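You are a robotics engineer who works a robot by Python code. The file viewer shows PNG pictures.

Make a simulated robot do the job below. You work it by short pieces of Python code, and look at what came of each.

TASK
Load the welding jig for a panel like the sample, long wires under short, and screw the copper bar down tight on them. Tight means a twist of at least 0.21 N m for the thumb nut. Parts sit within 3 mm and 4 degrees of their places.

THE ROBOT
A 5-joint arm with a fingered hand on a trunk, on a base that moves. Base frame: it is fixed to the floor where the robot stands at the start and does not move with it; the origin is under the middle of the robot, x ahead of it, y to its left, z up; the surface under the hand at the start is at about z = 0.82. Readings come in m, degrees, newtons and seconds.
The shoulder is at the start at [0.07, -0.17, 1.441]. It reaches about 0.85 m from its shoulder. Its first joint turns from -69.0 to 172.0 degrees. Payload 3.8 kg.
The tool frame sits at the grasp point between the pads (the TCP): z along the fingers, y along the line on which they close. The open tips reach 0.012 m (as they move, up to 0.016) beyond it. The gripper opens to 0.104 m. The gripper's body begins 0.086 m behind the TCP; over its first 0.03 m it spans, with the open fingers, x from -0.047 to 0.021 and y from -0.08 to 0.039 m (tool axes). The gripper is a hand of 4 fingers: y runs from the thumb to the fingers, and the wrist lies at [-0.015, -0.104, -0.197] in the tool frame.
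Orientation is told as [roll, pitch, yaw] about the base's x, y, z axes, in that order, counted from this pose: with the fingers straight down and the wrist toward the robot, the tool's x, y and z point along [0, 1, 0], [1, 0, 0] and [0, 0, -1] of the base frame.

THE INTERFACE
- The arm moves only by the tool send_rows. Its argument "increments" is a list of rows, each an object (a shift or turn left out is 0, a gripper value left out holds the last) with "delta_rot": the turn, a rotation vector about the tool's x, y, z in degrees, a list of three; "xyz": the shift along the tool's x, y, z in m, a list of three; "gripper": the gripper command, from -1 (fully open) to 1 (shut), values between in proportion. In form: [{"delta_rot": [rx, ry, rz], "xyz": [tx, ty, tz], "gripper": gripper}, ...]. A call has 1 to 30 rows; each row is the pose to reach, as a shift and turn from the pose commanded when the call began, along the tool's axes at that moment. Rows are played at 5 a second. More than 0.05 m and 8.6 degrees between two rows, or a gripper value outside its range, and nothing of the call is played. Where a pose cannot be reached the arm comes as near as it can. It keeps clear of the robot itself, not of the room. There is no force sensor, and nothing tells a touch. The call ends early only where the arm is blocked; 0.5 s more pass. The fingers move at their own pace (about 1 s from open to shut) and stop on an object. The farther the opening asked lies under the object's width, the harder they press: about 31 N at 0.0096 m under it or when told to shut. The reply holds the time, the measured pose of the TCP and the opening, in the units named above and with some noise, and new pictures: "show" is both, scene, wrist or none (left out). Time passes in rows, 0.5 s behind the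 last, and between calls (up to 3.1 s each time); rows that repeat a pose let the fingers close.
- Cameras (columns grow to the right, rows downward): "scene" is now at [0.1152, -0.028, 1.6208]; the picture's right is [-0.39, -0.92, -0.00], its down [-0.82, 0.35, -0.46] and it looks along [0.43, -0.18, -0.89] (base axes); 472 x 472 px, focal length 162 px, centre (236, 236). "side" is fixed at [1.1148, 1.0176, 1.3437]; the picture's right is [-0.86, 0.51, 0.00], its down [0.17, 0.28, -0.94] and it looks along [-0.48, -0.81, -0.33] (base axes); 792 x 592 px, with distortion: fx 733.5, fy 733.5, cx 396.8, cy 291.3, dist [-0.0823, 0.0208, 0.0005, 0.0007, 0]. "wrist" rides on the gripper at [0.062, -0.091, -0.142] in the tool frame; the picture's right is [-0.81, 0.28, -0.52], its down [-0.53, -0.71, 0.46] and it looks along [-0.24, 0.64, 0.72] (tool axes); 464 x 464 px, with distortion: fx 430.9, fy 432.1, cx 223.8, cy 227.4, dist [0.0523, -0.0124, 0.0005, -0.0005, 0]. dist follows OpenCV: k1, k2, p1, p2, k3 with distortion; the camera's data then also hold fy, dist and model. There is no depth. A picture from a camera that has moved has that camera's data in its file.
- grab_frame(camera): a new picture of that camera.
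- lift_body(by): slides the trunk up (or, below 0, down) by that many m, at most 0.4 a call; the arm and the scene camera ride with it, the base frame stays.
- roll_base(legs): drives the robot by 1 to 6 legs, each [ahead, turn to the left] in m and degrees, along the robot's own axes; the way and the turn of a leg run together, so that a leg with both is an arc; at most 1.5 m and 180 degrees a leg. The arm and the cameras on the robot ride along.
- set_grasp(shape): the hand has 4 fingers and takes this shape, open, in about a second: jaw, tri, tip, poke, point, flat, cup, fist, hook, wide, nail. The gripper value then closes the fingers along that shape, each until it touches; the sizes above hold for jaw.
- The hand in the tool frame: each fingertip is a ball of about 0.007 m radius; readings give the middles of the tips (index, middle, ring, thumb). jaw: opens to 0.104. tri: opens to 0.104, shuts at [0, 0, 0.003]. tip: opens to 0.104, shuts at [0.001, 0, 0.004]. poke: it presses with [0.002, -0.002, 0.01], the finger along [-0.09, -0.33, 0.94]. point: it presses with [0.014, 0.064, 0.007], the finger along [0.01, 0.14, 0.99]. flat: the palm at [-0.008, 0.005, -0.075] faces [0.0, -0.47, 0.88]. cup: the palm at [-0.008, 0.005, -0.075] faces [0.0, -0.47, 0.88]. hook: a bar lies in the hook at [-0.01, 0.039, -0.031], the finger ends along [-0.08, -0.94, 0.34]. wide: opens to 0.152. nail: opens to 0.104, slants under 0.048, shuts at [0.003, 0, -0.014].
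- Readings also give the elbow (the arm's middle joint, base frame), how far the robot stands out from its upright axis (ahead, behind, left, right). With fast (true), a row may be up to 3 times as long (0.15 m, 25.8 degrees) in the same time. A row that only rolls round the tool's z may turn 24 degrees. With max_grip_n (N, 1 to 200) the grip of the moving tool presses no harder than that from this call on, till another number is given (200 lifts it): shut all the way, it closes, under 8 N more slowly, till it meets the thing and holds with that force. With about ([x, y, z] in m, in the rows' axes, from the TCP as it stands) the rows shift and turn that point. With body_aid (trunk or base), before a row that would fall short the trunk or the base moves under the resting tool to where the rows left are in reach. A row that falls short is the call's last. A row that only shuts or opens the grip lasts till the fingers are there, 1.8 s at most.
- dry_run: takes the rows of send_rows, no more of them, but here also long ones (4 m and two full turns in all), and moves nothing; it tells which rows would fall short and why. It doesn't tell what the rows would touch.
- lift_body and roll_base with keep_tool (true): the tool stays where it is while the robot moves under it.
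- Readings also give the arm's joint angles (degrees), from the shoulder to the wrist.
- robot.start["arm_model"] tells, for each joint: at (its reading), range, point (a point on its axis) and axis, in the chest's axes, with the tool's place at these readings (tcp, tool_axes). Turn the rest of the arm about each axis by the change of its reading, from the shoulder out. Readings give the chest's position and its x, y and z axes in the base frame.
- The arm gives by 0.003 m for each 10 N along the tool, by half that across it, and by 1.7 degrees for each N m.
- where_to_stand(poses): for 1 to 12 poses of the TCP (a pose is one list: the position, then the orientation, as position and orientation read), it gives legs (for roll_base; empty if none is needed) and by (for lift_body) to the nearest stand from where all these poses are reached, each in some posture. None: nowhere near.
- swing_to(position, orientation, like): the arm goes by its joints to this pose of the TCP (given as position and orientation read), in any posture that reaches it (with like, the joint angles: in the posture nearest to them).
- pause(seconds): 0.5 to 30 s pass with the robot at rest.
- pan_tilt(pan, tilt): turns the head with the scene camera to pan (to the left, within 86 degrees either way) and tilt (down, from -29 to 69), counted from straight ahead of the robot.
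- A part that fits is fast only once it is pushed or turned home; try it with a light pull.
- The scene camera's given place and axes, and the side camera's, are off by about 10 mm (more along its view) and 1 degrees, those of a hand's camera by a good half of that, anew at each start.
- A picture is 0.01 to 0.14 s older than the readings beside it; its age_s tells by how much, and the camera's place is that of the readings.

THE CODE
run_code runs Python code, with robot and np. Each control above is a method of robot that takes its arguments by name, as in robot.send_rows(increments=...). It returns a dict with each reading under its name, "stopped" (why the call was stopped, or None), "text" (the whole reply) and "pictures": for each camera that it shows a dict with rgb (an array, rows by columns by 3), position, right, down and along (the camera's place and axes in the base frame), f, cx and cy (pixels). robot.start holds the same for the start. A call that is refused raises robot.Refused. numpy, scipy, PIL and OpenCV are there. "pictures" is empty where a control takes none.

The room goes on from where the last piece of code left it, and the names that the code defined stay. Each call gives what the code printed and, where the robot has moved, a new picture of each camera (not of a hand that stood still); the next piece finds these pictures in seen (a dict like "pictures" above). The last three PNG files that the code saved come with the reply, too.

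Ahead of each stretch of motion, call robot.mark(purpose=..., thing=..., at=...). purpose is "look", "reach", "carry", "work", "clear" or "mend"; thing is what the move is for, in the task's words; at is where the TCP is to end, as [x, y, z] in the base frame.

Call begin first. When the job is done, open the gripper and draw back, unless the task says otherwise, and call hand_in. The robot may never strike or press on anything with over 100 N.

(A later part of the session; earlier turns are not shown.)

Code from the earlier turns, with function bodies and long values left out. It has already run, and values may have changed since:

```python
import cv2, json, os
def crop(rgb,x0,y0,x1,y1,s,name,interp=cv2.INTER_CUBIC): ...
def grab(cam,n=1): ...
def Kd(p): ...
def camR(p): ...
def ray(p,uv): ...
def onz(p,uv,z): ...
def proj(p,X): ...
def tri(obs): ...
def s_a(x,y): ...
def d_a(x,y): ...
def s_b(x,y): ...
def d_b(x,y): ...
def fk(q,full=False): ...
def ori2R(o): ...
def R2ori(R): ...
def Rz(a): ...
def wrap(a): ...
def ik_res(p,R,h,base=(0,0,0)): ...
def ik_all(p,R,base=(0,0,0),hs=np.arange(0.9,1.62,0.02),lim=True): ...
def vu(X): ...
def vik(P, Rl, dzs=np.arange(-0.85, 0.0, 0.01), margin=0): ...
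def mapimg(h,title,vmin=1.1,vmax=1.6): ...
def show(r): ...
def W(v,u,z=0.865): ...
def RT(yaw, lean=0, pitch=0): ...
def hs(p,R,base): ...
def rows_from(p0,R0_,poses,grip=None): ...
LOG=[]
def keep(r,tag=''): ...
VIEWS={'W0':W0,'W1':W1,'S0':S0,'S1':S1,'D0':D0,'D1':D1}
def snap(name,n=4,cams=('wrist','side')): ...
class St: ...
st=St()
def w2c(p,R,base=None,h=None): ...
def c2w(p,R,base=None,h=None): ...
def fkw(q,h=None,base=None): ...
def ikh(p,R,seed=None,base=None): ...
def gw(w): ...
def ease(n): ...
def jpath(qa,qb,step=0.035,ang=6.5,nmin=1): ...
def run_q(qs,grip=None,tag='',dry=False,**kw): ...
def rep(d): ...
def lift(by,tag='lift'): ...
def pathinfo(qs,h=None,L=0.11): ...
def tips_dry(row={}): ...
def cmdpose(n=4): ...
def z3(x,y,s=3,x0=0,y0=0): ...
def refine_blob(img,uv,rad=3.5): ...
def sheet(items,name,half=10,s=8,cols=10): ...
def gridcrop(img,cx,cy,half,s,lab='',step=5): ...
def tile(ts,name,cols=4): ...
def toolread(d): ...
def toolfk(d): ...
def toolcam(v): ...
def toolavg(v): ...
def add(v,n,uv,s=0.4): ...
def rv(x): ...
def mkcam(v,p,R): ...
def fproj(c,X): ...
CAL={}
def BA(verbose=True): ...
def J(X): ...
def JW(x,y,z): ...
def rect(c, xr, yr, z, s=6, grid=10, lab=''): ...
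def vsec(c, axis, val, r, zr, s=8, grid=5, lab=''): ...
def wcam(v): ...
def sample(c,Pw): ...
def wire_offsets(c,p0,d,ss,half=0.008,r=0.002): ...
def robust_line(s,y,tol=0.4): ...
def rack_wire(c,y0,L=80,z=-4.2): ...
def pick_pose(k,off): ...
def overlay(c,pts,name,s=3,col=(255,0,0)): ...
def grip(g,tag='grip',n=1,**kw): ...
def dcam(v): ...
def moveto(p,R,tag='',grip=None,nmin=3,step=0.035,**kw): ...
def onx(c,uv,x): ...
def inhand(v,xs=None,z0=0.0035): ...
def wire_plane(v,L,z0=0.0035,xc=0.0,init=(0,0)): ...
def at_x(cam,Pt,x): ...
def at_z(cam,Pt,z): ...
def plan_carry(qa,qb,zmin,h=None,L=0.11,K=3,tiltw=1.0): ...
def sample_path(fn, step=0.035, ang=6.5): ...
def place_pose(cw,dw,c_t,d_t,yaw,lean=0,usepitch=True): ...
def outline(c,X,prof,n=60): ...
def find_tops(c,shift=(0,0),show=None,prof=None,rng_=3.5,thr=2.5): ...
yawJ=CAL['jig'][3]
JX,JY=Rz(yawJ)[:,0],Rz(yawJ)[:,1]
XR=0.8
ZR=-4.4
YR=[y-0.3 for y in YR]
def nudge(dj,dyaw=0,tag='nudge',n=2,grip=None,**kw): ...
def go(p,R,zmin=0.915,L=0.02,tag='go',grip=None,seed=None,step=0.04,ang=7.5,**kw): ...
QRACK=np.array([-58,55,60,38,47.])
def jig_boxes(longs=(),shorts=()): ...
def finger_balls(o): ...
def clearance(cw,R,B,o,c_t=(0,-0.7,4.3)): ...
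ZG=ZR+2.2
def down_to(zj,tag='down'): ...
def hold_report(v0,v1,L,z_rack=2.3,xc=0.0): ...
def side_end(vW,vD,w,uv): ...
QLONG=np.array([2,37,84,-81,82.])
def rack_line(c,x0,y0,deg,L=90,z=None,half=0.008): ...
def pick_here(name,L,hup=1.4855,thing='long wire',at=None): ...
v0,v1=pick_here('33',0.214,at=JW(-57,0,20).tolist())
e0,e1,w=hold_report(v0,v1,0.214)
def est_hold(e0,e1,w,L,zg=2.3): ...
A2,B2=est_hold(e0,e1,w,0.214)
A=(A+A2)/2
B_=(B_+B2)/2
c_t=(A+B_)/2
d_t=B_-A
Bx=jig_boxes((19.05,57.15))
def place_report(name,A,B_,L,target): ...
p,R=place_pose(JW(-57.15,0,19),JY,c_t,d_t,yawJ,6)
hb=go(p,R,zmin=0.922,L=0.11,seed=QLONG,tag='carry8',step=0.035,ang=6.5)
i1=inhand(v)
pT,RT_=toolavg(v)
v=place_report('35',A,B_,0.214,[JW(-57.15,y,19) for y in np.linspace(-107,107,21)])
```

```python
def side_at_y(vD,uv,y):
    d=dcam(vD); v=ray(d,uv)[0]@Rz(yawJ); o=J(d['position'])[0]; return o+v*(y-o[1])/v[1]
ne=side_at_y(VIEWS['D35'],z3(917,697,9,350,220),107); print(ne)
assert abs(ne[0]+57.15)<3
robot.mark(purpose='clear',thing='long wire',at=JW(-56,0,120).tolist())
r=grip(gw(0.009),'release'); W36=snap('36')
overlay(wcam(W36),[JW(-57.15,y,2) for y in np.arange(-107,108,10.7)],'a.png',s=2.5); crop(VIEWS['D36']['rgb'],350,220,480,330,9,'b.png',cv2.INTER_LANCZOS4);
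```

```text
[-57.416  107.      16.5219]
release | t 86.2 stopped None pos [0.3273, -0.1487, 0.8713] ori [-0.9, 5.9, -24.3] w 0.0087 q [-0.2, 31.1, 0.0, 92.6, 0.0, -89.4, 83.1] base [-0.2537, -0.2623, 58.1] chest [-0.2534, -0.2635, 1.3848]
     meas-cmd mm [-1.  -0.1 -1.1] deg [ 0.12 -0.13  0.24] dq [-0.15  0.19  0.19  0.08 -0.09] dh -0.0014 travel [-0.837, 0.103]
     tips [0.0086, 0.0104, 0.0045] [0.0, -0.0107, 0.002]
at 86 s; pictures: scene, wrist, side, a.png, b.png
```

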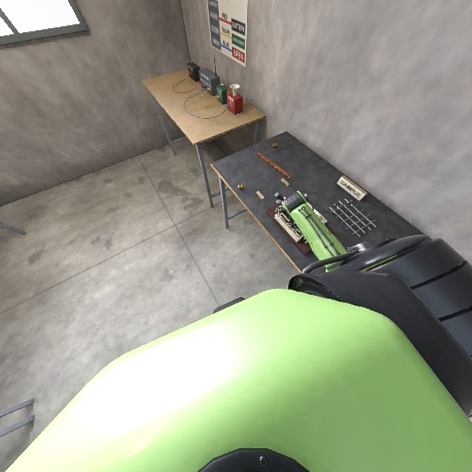

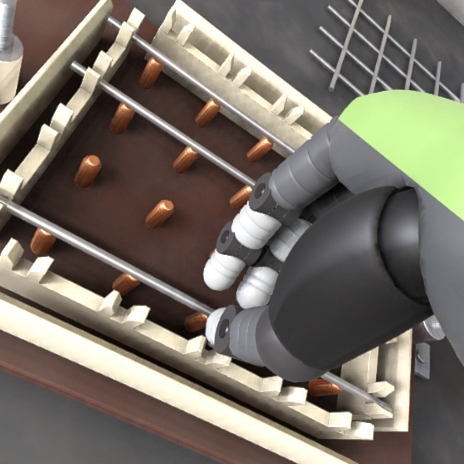

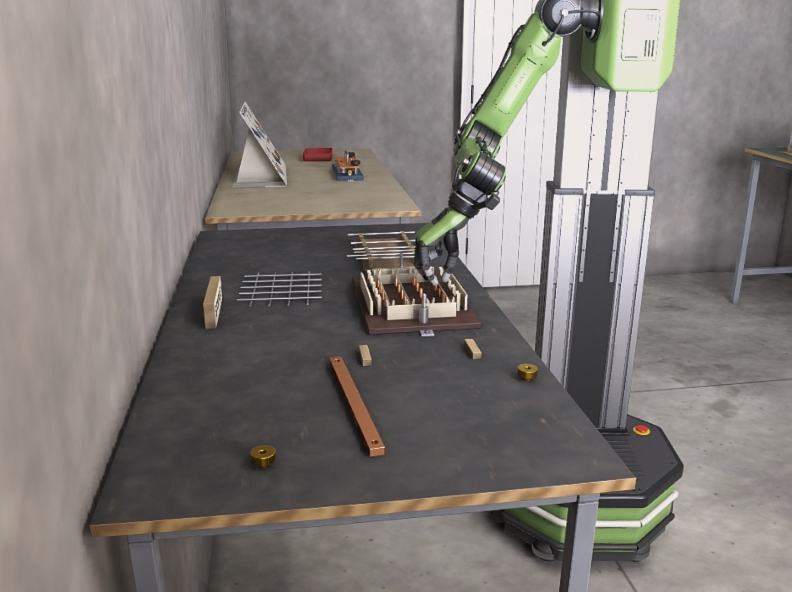

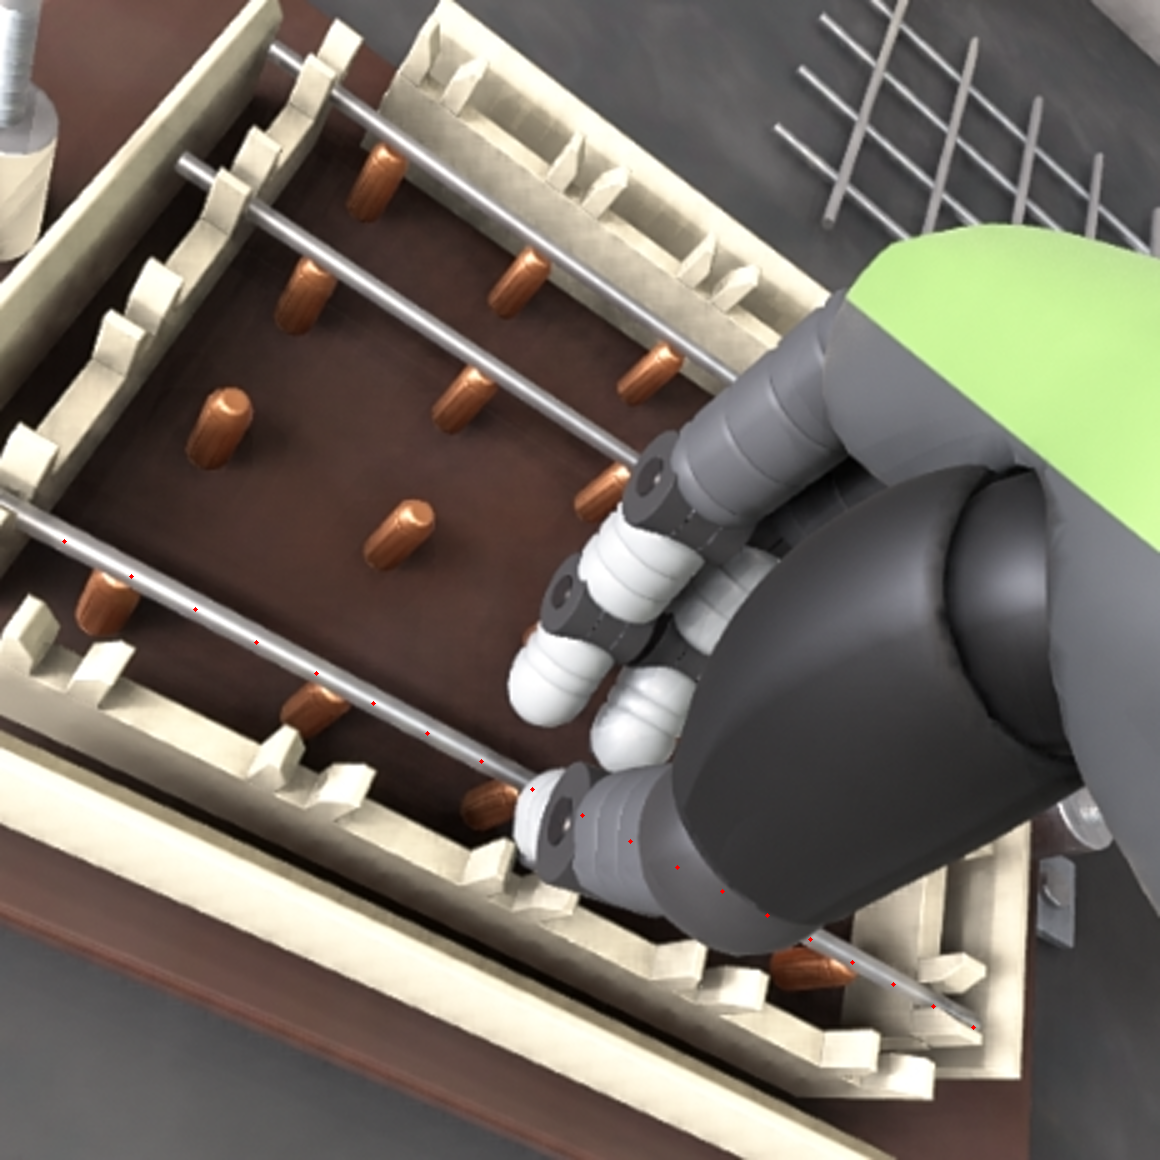

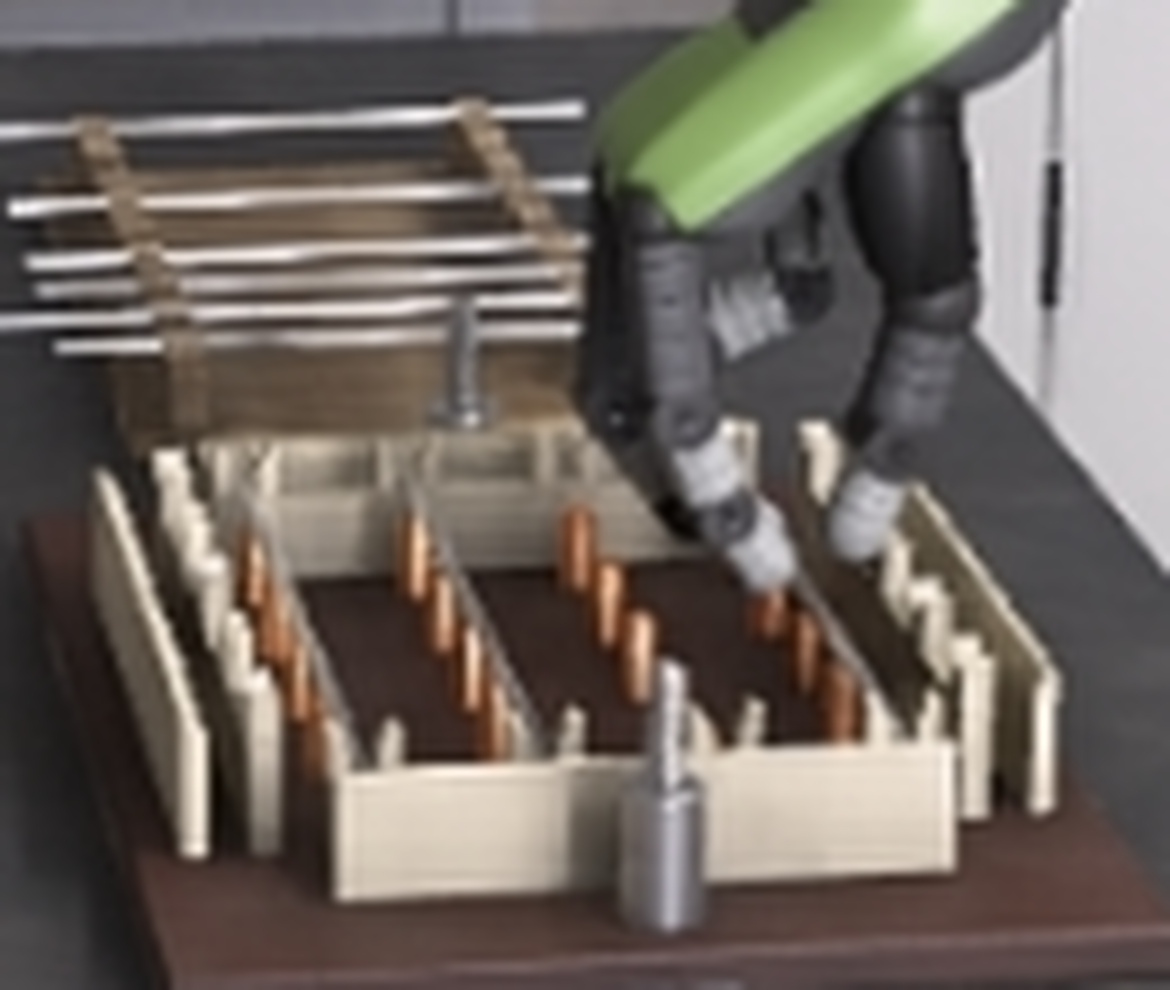

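```python
ZG=ZR+1.9
def fetch(k,L,name,thing,at,hup=1.4855):
    p=JW(XR,YR[k-1]+0.4,ZG); R=RT(yawJ+90-0.2)
    robot.mark(purpose='reach',thing=thing,at=p.tolist())
    hb=go(p,R,seed=QRACK,tag='over%d'%k,grip=gw(0.0135))
    v=snap(name+'h'); c=wcam(v); pm=J(toolavg(v)[0])[0]; rw=rack_wire(c,YR[k-1],z=ZR); print('  tcp',pm,'wire',np.round(rw[:3],2),'wire-tcp',round(rw[0]-pm[1],2))
    assert abs(rw[0]-pm[1])<1.9 and abs(rw[1])<1.5
    return pick_here(name,L,hup,thing,at)
r=lift(1.4855-st.h,'up')
v0,v1=fetch(2,0.214,'37','long wire',JW(-19,0,10).tolist())
e0,e1,w=hold_report(v0,v1,0.214,z_rack=2.0); print('wrist only',[x*1e3 for x in est_hold(e0,e1,w,0.214)])
crop(VIEWS['D37b']['rgb'],330,190,460,270,10,'b.png',cv2.INTER_LANCZOS4);
```

```text
up | t 87.8 stopped None pos [0.328, -0.1489, 0.9703] ori [-1.1, 5.8, -24.4] w 0.0086 q [-0.2, 31.1, 0.0, 92.9, 0.0, -89.7, 83.1] base [-0.2537, -0.2623, 58.1] chest [-0.2544, -0.2636, 1.4815]
     meas-cmd mm [-0.3 -0.3 -1.4] deg [-0.11 -0.14  0.16] dq [-0.15  0.19  0.49 -0.22 -0.09] dh -0.004 travel [-0.937, 0.003]
rows 18 min z 0.915 end [ 0.4193 -0.2788  0.93  ] h 1.4045 q [-57.  62.  73.  24.  54.]
over2 | t 91.8 stopped None pos [0.2836, -0.4166, 0.9291] ori [0.2, 0.1, 68.3] w 0.0118 q [-56.8, 62.7, 0.0, 72.4, 0.0, 24.6, 54.5] base [-0.2537, -0.2623, 58.1] chest [-0.255, -0.2644, 1.4836]
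     meas-cmd mm [-0.7 -1.1 -0.9] deg [-0.02  0.22 -0.03] dq [-0.17  0.26 -0.22  0.35  0.35] dh -0.0019 travel [-0.937, 0.003]
  tcp [   0.6667 -265.0667   77.2548] wire [-264.23   -0.19   41.  ] wire-tcp 0.83
down | t 93.3 stopped None pos [0.2846, -0.415, 0.8488] ori [0.0, -0.2, 68.3] w 0.0118 q [-56.3, 62.3, 0.0, 72.0, 0.0, 24.9, 54.1] base [-0.2537, -0.2623, 58.1] chest [-0.2569, -0.2625, 1.4056]
     meas-cmd mm [ 0.3  0.5 -0.2] deg [ 0.19 -0.07 -0.03] dq [ 0.33 -0.14 -0.62  0.65 -0.05] dh 0.0011 travel [-0.856, 0.084]
  before [[   0.461  -263.6157   -2.3122]] {'off': np.float64(-0.55), 'deg': np.float64(-0.03), 'n': 32, 'rng': (np.float64(-104.00000000000001), np.float64(89.0)), 'w': np.float64(0.0035)}
pinch | t 94.2 stopped None pos [0.2858, -0.4147, 0.8476] ori [0.0, -0.2, 68.2] w 0.0 q [-56.4, 62.3, 0.0, 72.1, 0.0, 24.7, 54.2] base [-0.2537, -0.2623, 58.1] chest [-0.2549, -0.2633, 1.4042]
     meas-cmd mm [ 1.5  0.8 -1.4] deg [ 0.19 -0.07 -0.13] dq [ 0.23 -0.14 -0.52  0.45  0.05] dh -0.0003 travel [-0.856, 0.084]
     tips [0.0091, 0.0069, 0.0052] [0.0, -0.0091, 0.003]
lift | t 95.9 stopped None pos [0.284, -0.4155, 0.9283] ori [0.1, 0.1, 68.3] w 0.0 q [-56.7, 62.4, 0.0, 72.5, 0.0, 24.3, 54.3] base [-0.2537, -0.2623, 58.1] chest [-0.2541, -0.264, 1.4858]
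     meas-cmd mm [-0.3  0.  -1.7] deg [-0.06  0.13 -0.03] dq [-0.07 -0.04 -0.12  0.05  0.15] dh 0.0003 travel [-0.937, 0.003]
  tips [[0.0094, 0.0049, 0.0037], [-0.0088, 0.0067, 0.0047], [-0.0252, -0.0047, -0.0637], [-0.0003, -0.0083, 0.0031]]
  held {'off': np.float64(-0.01), 'deg': np.float64(1.93), 'n': 23, 'rng': (np.float64(-92.0), np.float64(65.0)), 'w': np.float64(0.004200000000000001)}
on rack: far end [-107.3242   -0.3851    2.    ] grip [ 0.5222 -0.3189  2.    ] 30
in hand: far end [-107.3242    1.5466   -0.9805] line [ 0.0341 -0.0237] 24 [np.float64(-1.57), np.float64(-0.93), np.float64(-0.29), np.float64(0.35)]
wrist only [array([-106.0251,    1.519 ,   -0.941 ]), array([107.8279,  -3.0154,   5.5646])]
at 96 s; pictures: scene, wrist, side, a.png, b.png
```

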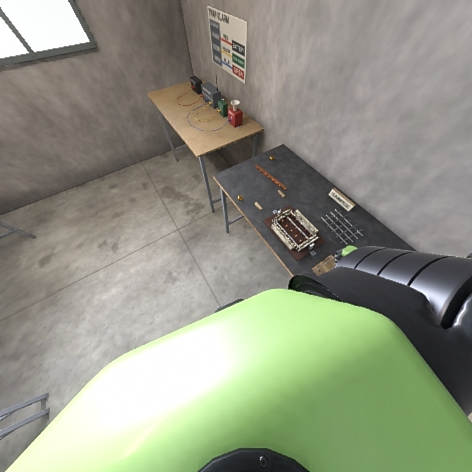

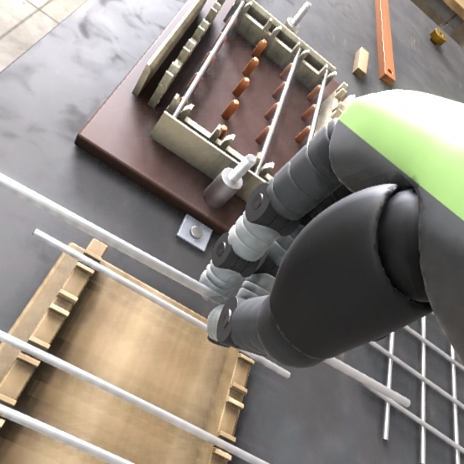

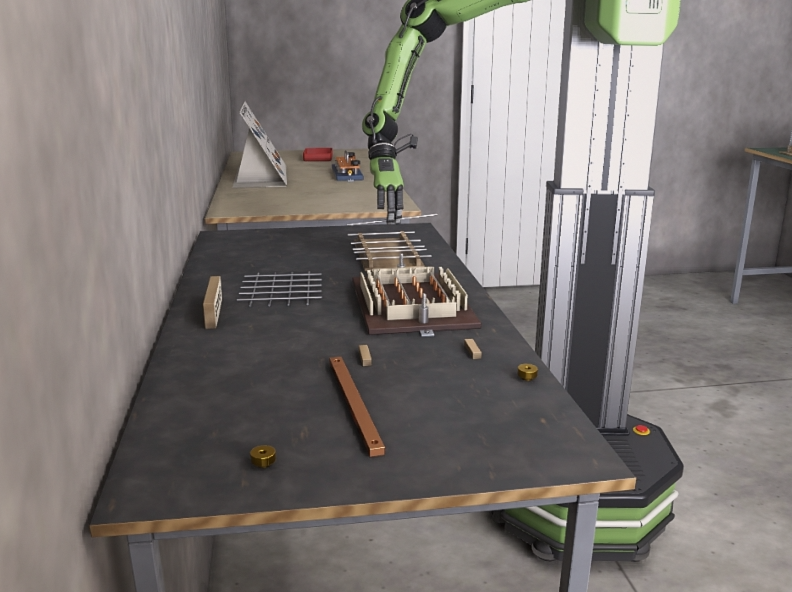

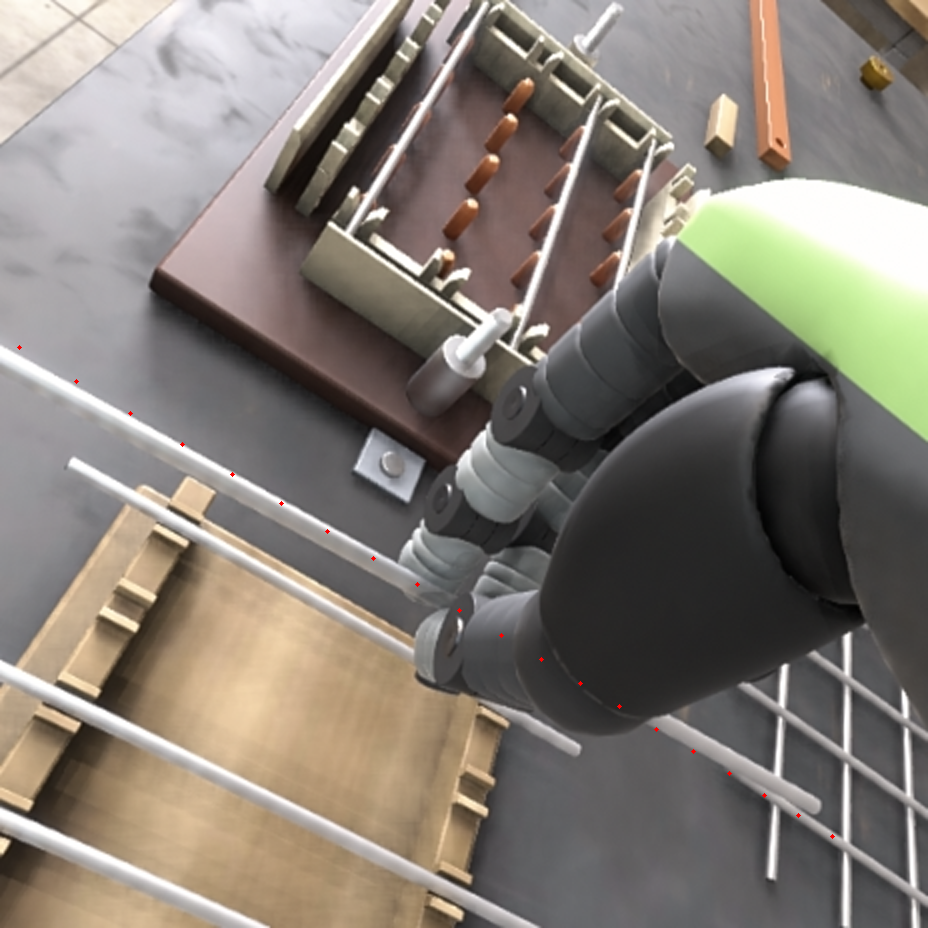

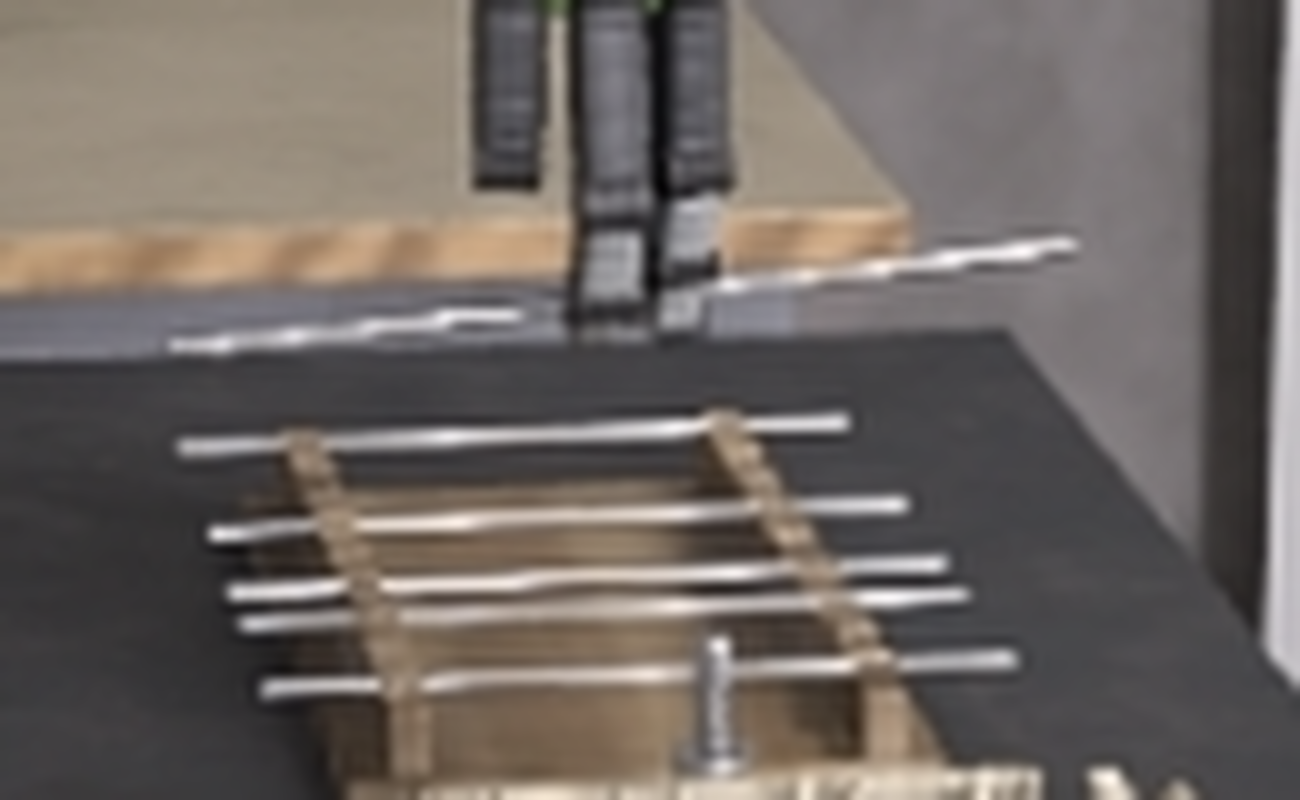

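```python
A=side_end(v1,VIEWS['D37b'],w,z3(168,347,10,330,190)); B_=side_end(v1,VIEWS['D37b'],w,z3(1078,242,10,330,190)); print('side',A*1e3,B_*1e3,np.linalg.norm(A-B_))
tile([gridcrop(v1['rgb'],405,400,14,20),gridcrop(v0['rgb'],410,412,14,20)],'a.png',2); print(fproj(w['cam'],[w['far'],A]))
```

```text
side [-106.4173    6.0505    6.3102] [108.7336 -11.3335  -7.734 ] 0.2163084775198904
[[424.2656 413.4678]
 [409.5662 405.199 ]]
at 96 s; pictures: a.png
```

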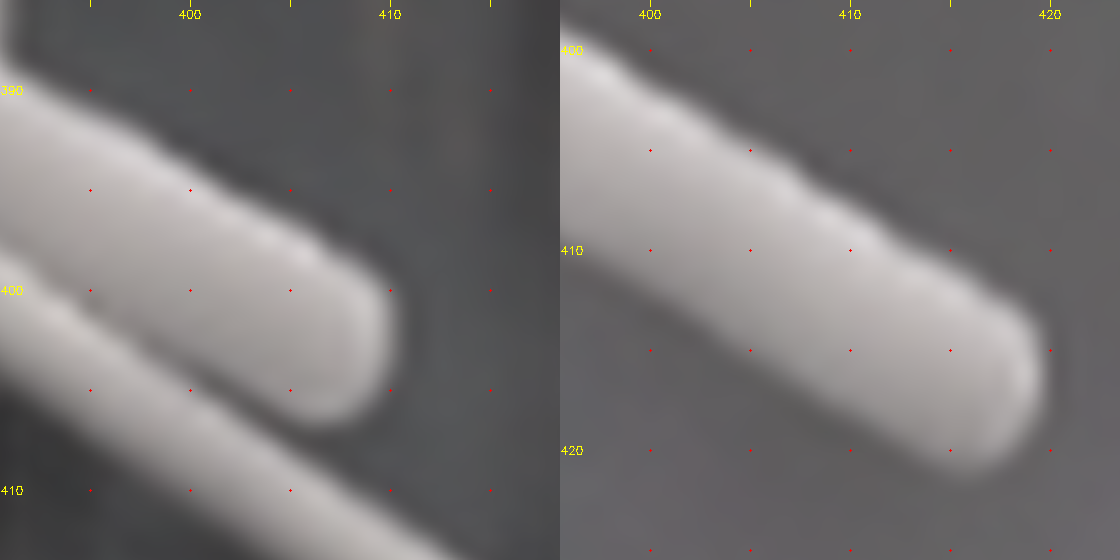

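```python
def plane_from(v,uv_far,xs=np.arange(22,91,2)*1e-3,init=(0,0)):
    ctv=mkcam(v,CAL['mp'],CAL['mR']); z0=0.0035; v0_=np.array([0,0,z0])-ctv['position']; n=np.cross([1,0,0],v0_); n/=np.linalg.norm(n)
    o=[k for k in wire_offsets(ctv,np.array([0,0,z0]),np.array([1.,0,0]),xs,half=0.012) if k[2]>1.5]
    s=np.array([k[0] for k in o])*1e3; y=np.array([k[1] for k in o])*1e3; co,m=robust_line(s,y,0.3); print('near part',co,m.sum())
    r_=ray(ctv,uv_far)[0]; nn=np.cross([1,0,0],n); t=((np.array([0,0,z0])-ctv['position'])@nn)/(r_@nn); F=ctv['position']+t*r_; xf,yf=F[0]*1e3,(F-[0,0,z0])@n*1e3
    xm,ym=s[m].mean(),y[m].mean(); k=(ym-yf)/(xm-xf); co=np.array([k,ym-k*xm]); print('with end',co)
    return {'P':lambda x: np.array([x,0,z0])+n*(co[1]*1e-3+co[0]*x),'cam':ctv,'far':F,'co':co}
w=plane_from(v1,(409.8,403.8)); e1=at_x(w['cam'],w['far'],e0[0]); print(e1*1e3,[x*1e3 for x in est_hold(e0,e1,w,0.214,zg=1.5)])
A=side_end(v1,VIEWS['D37b'],w,z3(168,347,10,330,190)); B_=side_end(v1,VIEWS['D37b'],w,z3(1078,242,10,330,190)); print('side',A*1e3,B_*1e3,np.linalg.norm(A-B_))
```

```text
near part [0.0224 0.3942] 32
with end [ 0.0365 -0.3871]
[-107.3242    7.2355    6.9543] [array([-106.0294,    7.139 ,    6.889 ]), array([107.1083,  -8.7559,  -3.8652])]
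side [-106.4678    6.6946    6.1472] [108.7169 -11.2533  -7.7534] 0.2163788302301805
at 96 s; pictures: none, as the robot has not moved
```

```python
A2,B2=est_hold(e0,e1,w,0.214,zg=1.0); A=(A+A2)/2; B_=(B_+B2)/2; c_t=(A+B_)/2; d_t=B_-A; print(c_t*1e3)
p,R=place_pose(JW(-19.05,0,9),JY,c_t,d_t,yawJ,0); print(J(p),R2ori(R))
hb=go(p,R,zmin=0.922,L=0.11,seed=QLONG,tag='carry2',step=0.035,ang=6.5); print(LOG[-1]['fingertips'])
v=snap('38'); print(inhand(v)); pT,RT_=toolavg(v); print('ends',J(pT+RT_@A),J(pT+RT_@B_))
d=dcam(VIEWS['D38']); uvB=fproj(d,pT+RT_@B_)[0]; uvA=fproj(d,pT+RT_@A)[0]; print(uvB,uvA,fproj(w['cam'],e1))
overlay(mkcam(v,CAL['mp'],CAL['mR']),[A+(B_-A)*t for t in np.linspace(0,1,21)],'a.png',s=2.5)
tile([gridcrop(d['rgb'],*uvB,14,20),gridcrop(v['rgb'],405,400,14,20)],'b.png',2)
```

```text
[ 0.8078 -1.6941  0.1122]
[[-17.4257  -0.9327   9.1641]] [ -3.4118  -0.1368 -26.0557]
rows 21 min z 0.922 end [ 0.3986 -0.0158  1.0434] h 1.3028 q [   3.   37.   98. -100.   82.]
carry2 | t 100.7 stopped None pos [0.3656, -0.1652, 1.0408] ori [-3.5, -0.2, -26.1] w 0.0 q [2.9, 37.3, 0.0, 97.7, 0.0, -99.4, 81.7] base [-0.2537, -0.2623, 58.1] chest [-0.2542, -0.2641, 1.4862]
     meas-cmd mm [ 1.9 -1.3 -2.6] deg [-0.11 -0.02 -0.04] dq [-0.05  0.04 -0.51  0.41  0.1 ] dh 0.0007 travel [-0.937, 0.003]
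[[0.0094, 0.0049, 0.0037], [-0.0089, 0.0072, 0.0032], [-0.0252, -0.0047, -0.0637], [0.0004, -0.0076, 0.0028]]
{'off': np.float64(0.54), 'deg': np.float64(1.5), 'n': 30, 'rng': (np.float64(-101.0), np.float64(71.00000000000001)), 'w': np.float64(0.00395)}
ends [[ -17.5145 -108.2058  190.1608]] [[-17.1788 106.9799 189.9831]]
[432.4707 206.8419] [411.9921 183.8788] [[409.8 403.8]]
at 101 s; pictures: scene, wrist, side, a.png, b.png
```

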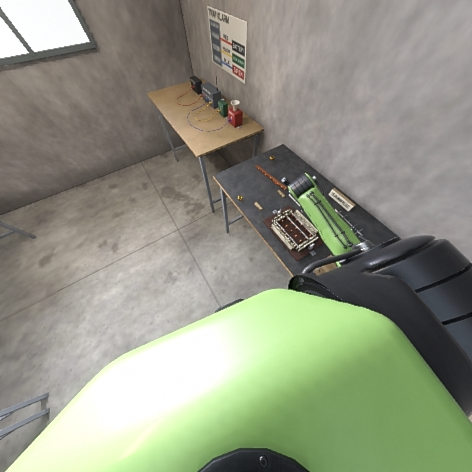

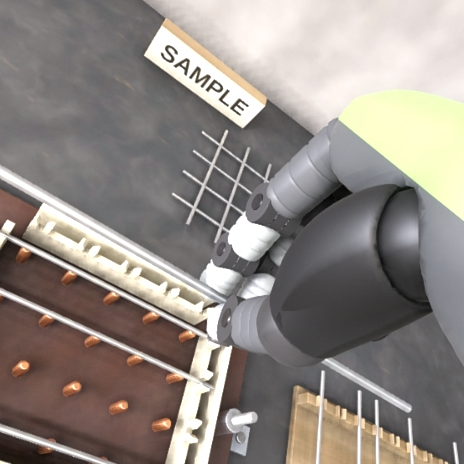

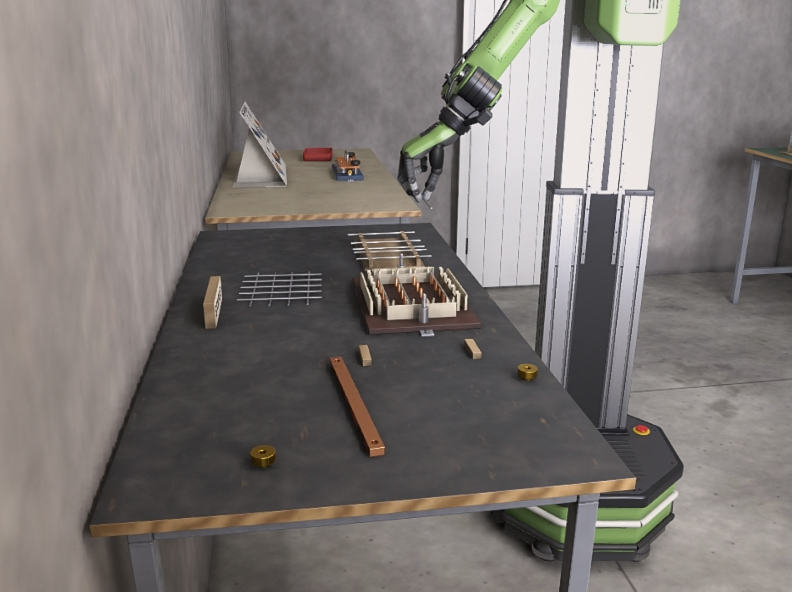

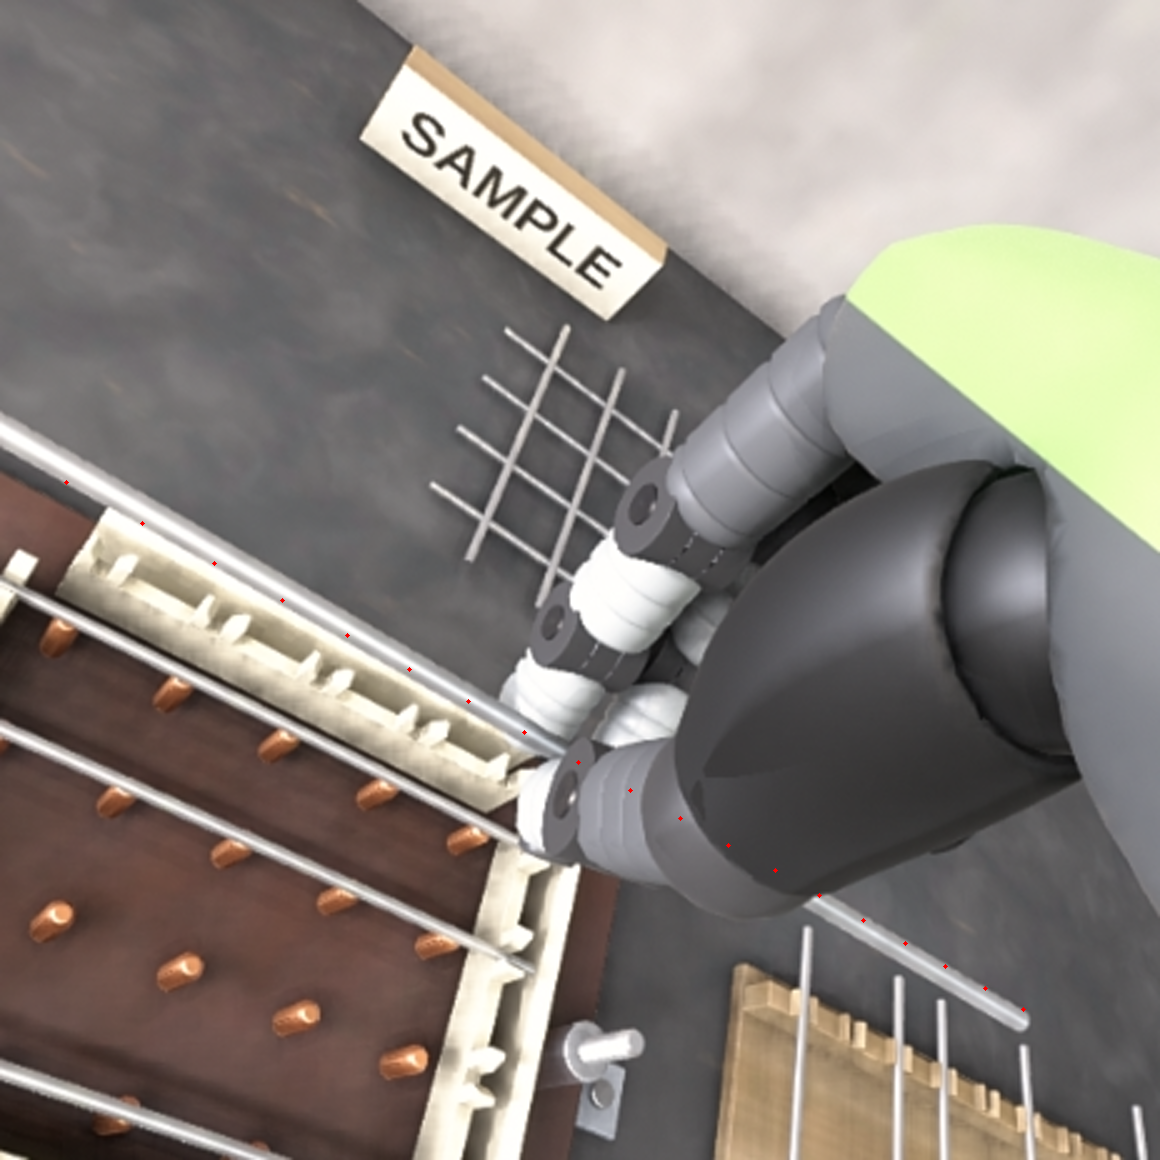

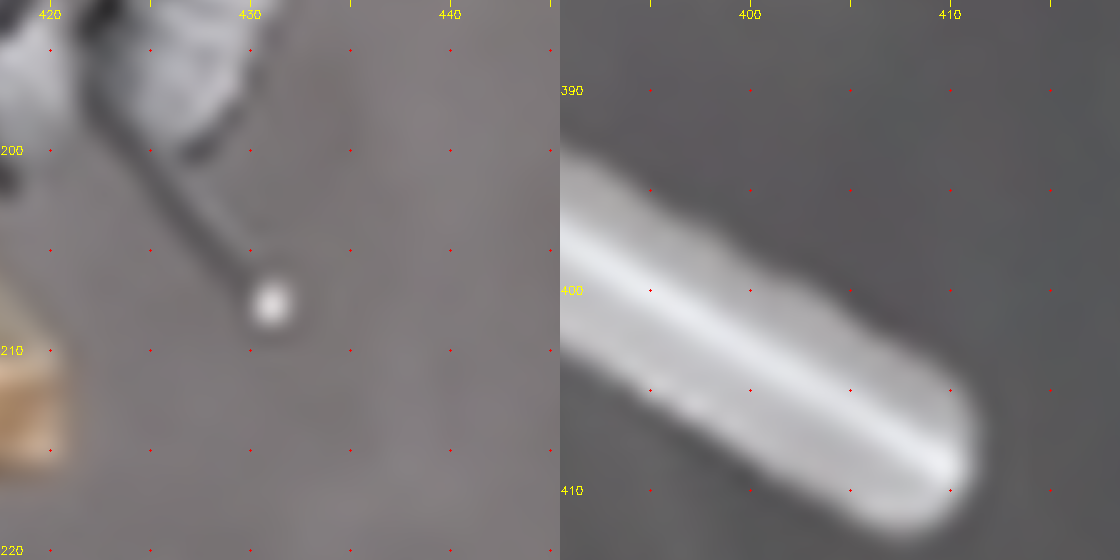

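```python
e1=at_x(w['cam'],w['cam']['position']+ray(w['cam'],(411.2,409.0))[0],e0[0]); A=e1+np.array([0.0013,0,0]); fe=J(pT+RT_@A)[0]
ne=side_at_y(VIEWS['D38'],(431.1,207.7),fe[1]+214); B_=RT_.T@(JW(*ne)-pT); print(fe,ne,A*1e3,B_*1e3,'tcp',J(pT),J(fkw(st.q)[0]))
c=wcam(v); t=find_tops(c); print([(n,np.round(u-fproj(c,CAL['pt'][n])[0],1).tolist()) for n,u in t if n[1]=='1'])
overlay(mkcam(v,CAL['mp'],CAL['mR']),[A+(B_-A)*t for t in np.linspace(0,1,21)],'a.png',s=2.5)
```

```text
[ -19.7875 -107.7746  190.4743] [-14.8648 106.2254 188.3066] [-106.0242    4.6151    6.1819] [107.4039  -7.9394  -4.5776] tcp [[-15.7238  -1.548  190.2367]] [[-17.4257  -0.9327 191.8389]]
[('e10', [0.2, -0.5]), ('e11', [0.1, -0.9]), ('e12', [-0.3, -0.6]), ('e13', [-0.7, -0.4])]
at 101 s; pictures: a.png
```

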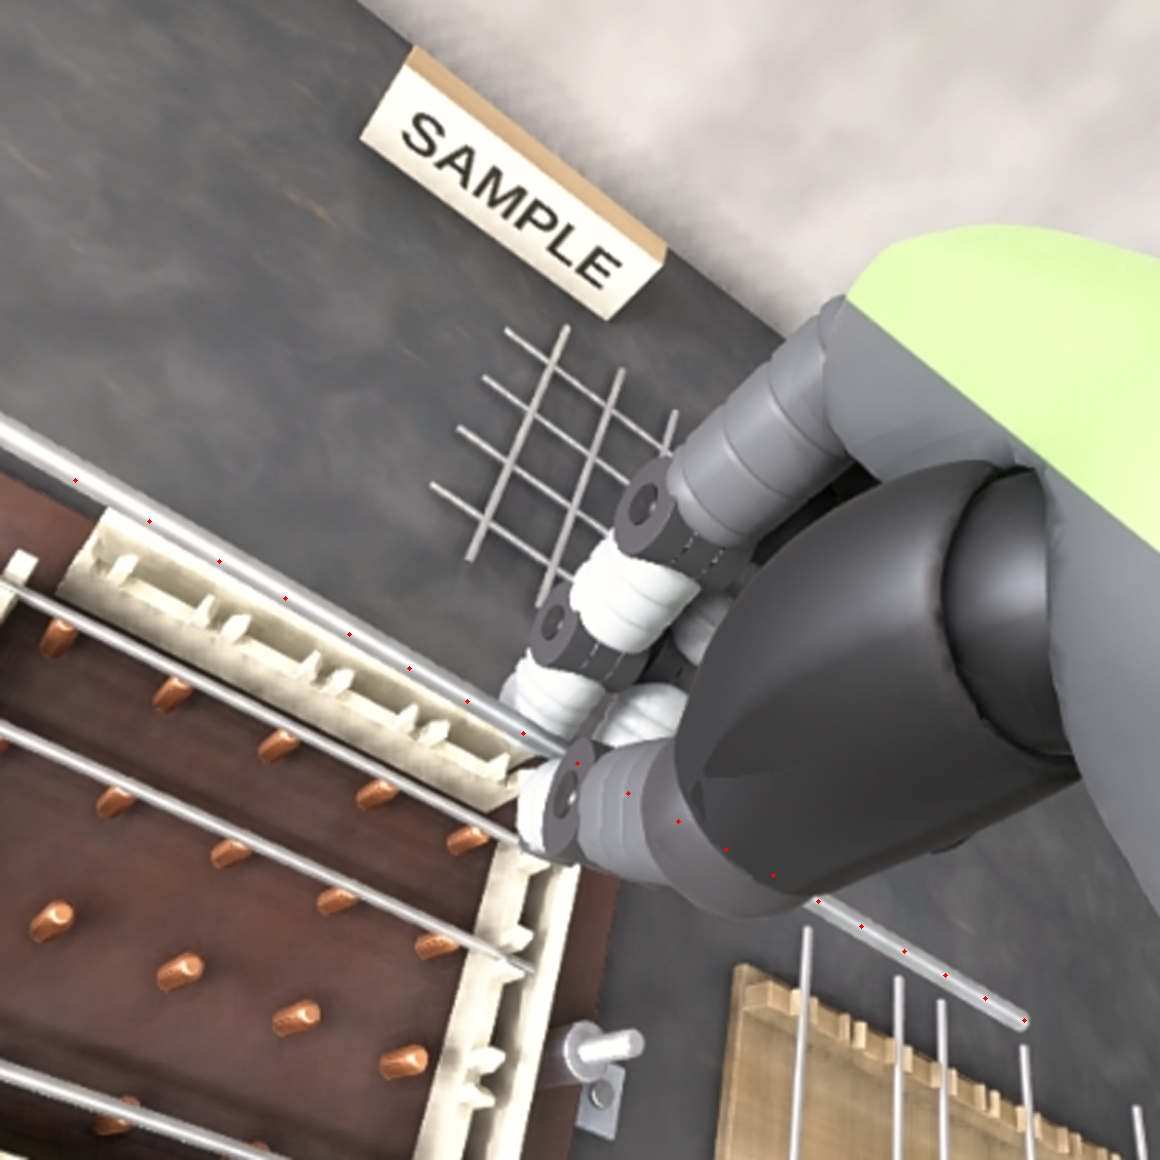

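```python
dz=nudge((-2.0,0.8),1.6)
r=down_to(11.5,'down'); v=place_report('39',A,B_,0.214,[JW(-19.05,y,10.5) for y in np.linspace(-107,107,21)])
```

```text
nudge | t 101.3 stopped None pos [0.363, -0.1642, 1.04] ori [-3.4, -0.2, -24.4] w 0.0 q [2.1, 37.3, 0.0, 98.5, 0.0, -98.5, 80.8] base [-0.2537, -0.2623, 58.1] chest [-0.2543, -0.2639, 1.4862]
     meas-cmd mm [ 0.9 -1.8 -2. ] deg [-0.02 -0.06  0.06] dq [-0.31  0.1  -0.18  0.39  0.15] dh 0.0007 travel [-0.937, 0.003]
down | t 103.8 stopped None pos [0.3634, -0.1625, 0.8613] ori [-3.4, -0.1, -24.4] w 0.0 q [2.2, 37.2, 0.0, 98.4, 0.0, -98.3, 80.7] base [-0.2537, -0.2623, 58.1] chest [-0.2559, -0.2635, 1.308]
     meas-cmd mm [ 1.3 -0.1 -1.7] deg [0.03 0.03 0.06] dq [-0.21 -0.   -0.28  0.59  0.05] dh 0.0014 travel [-0.758, 0.182]
  tcp [[-19.5335  -0.7036   9.716 ]] tracked [[-19.4257  -0.1327  11.5   ]] ends [[ -20.2407 -107.0058    9.7968]] [[-22.0788 107.0459   7.9459]]
   {'off': np.float64(-0.77), 'deg': np.float64(0.36), 'n': 27, 'rng': (np.float64(-74.0), np.float64(89.0)), 'w': np.float64(0.004200000000000001)}
   electrode offsets px [[-4.0, 0.5], [0.1, 0.7], [0.6, 1.1], [-3.3, 3.9], [3.1, -2.9], [-3.3, 2.9], [-2.8, 3.8], [-2.1, 4.3]]
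at 104 s; pictures: scene, wrist, side, a.png, b.png
```

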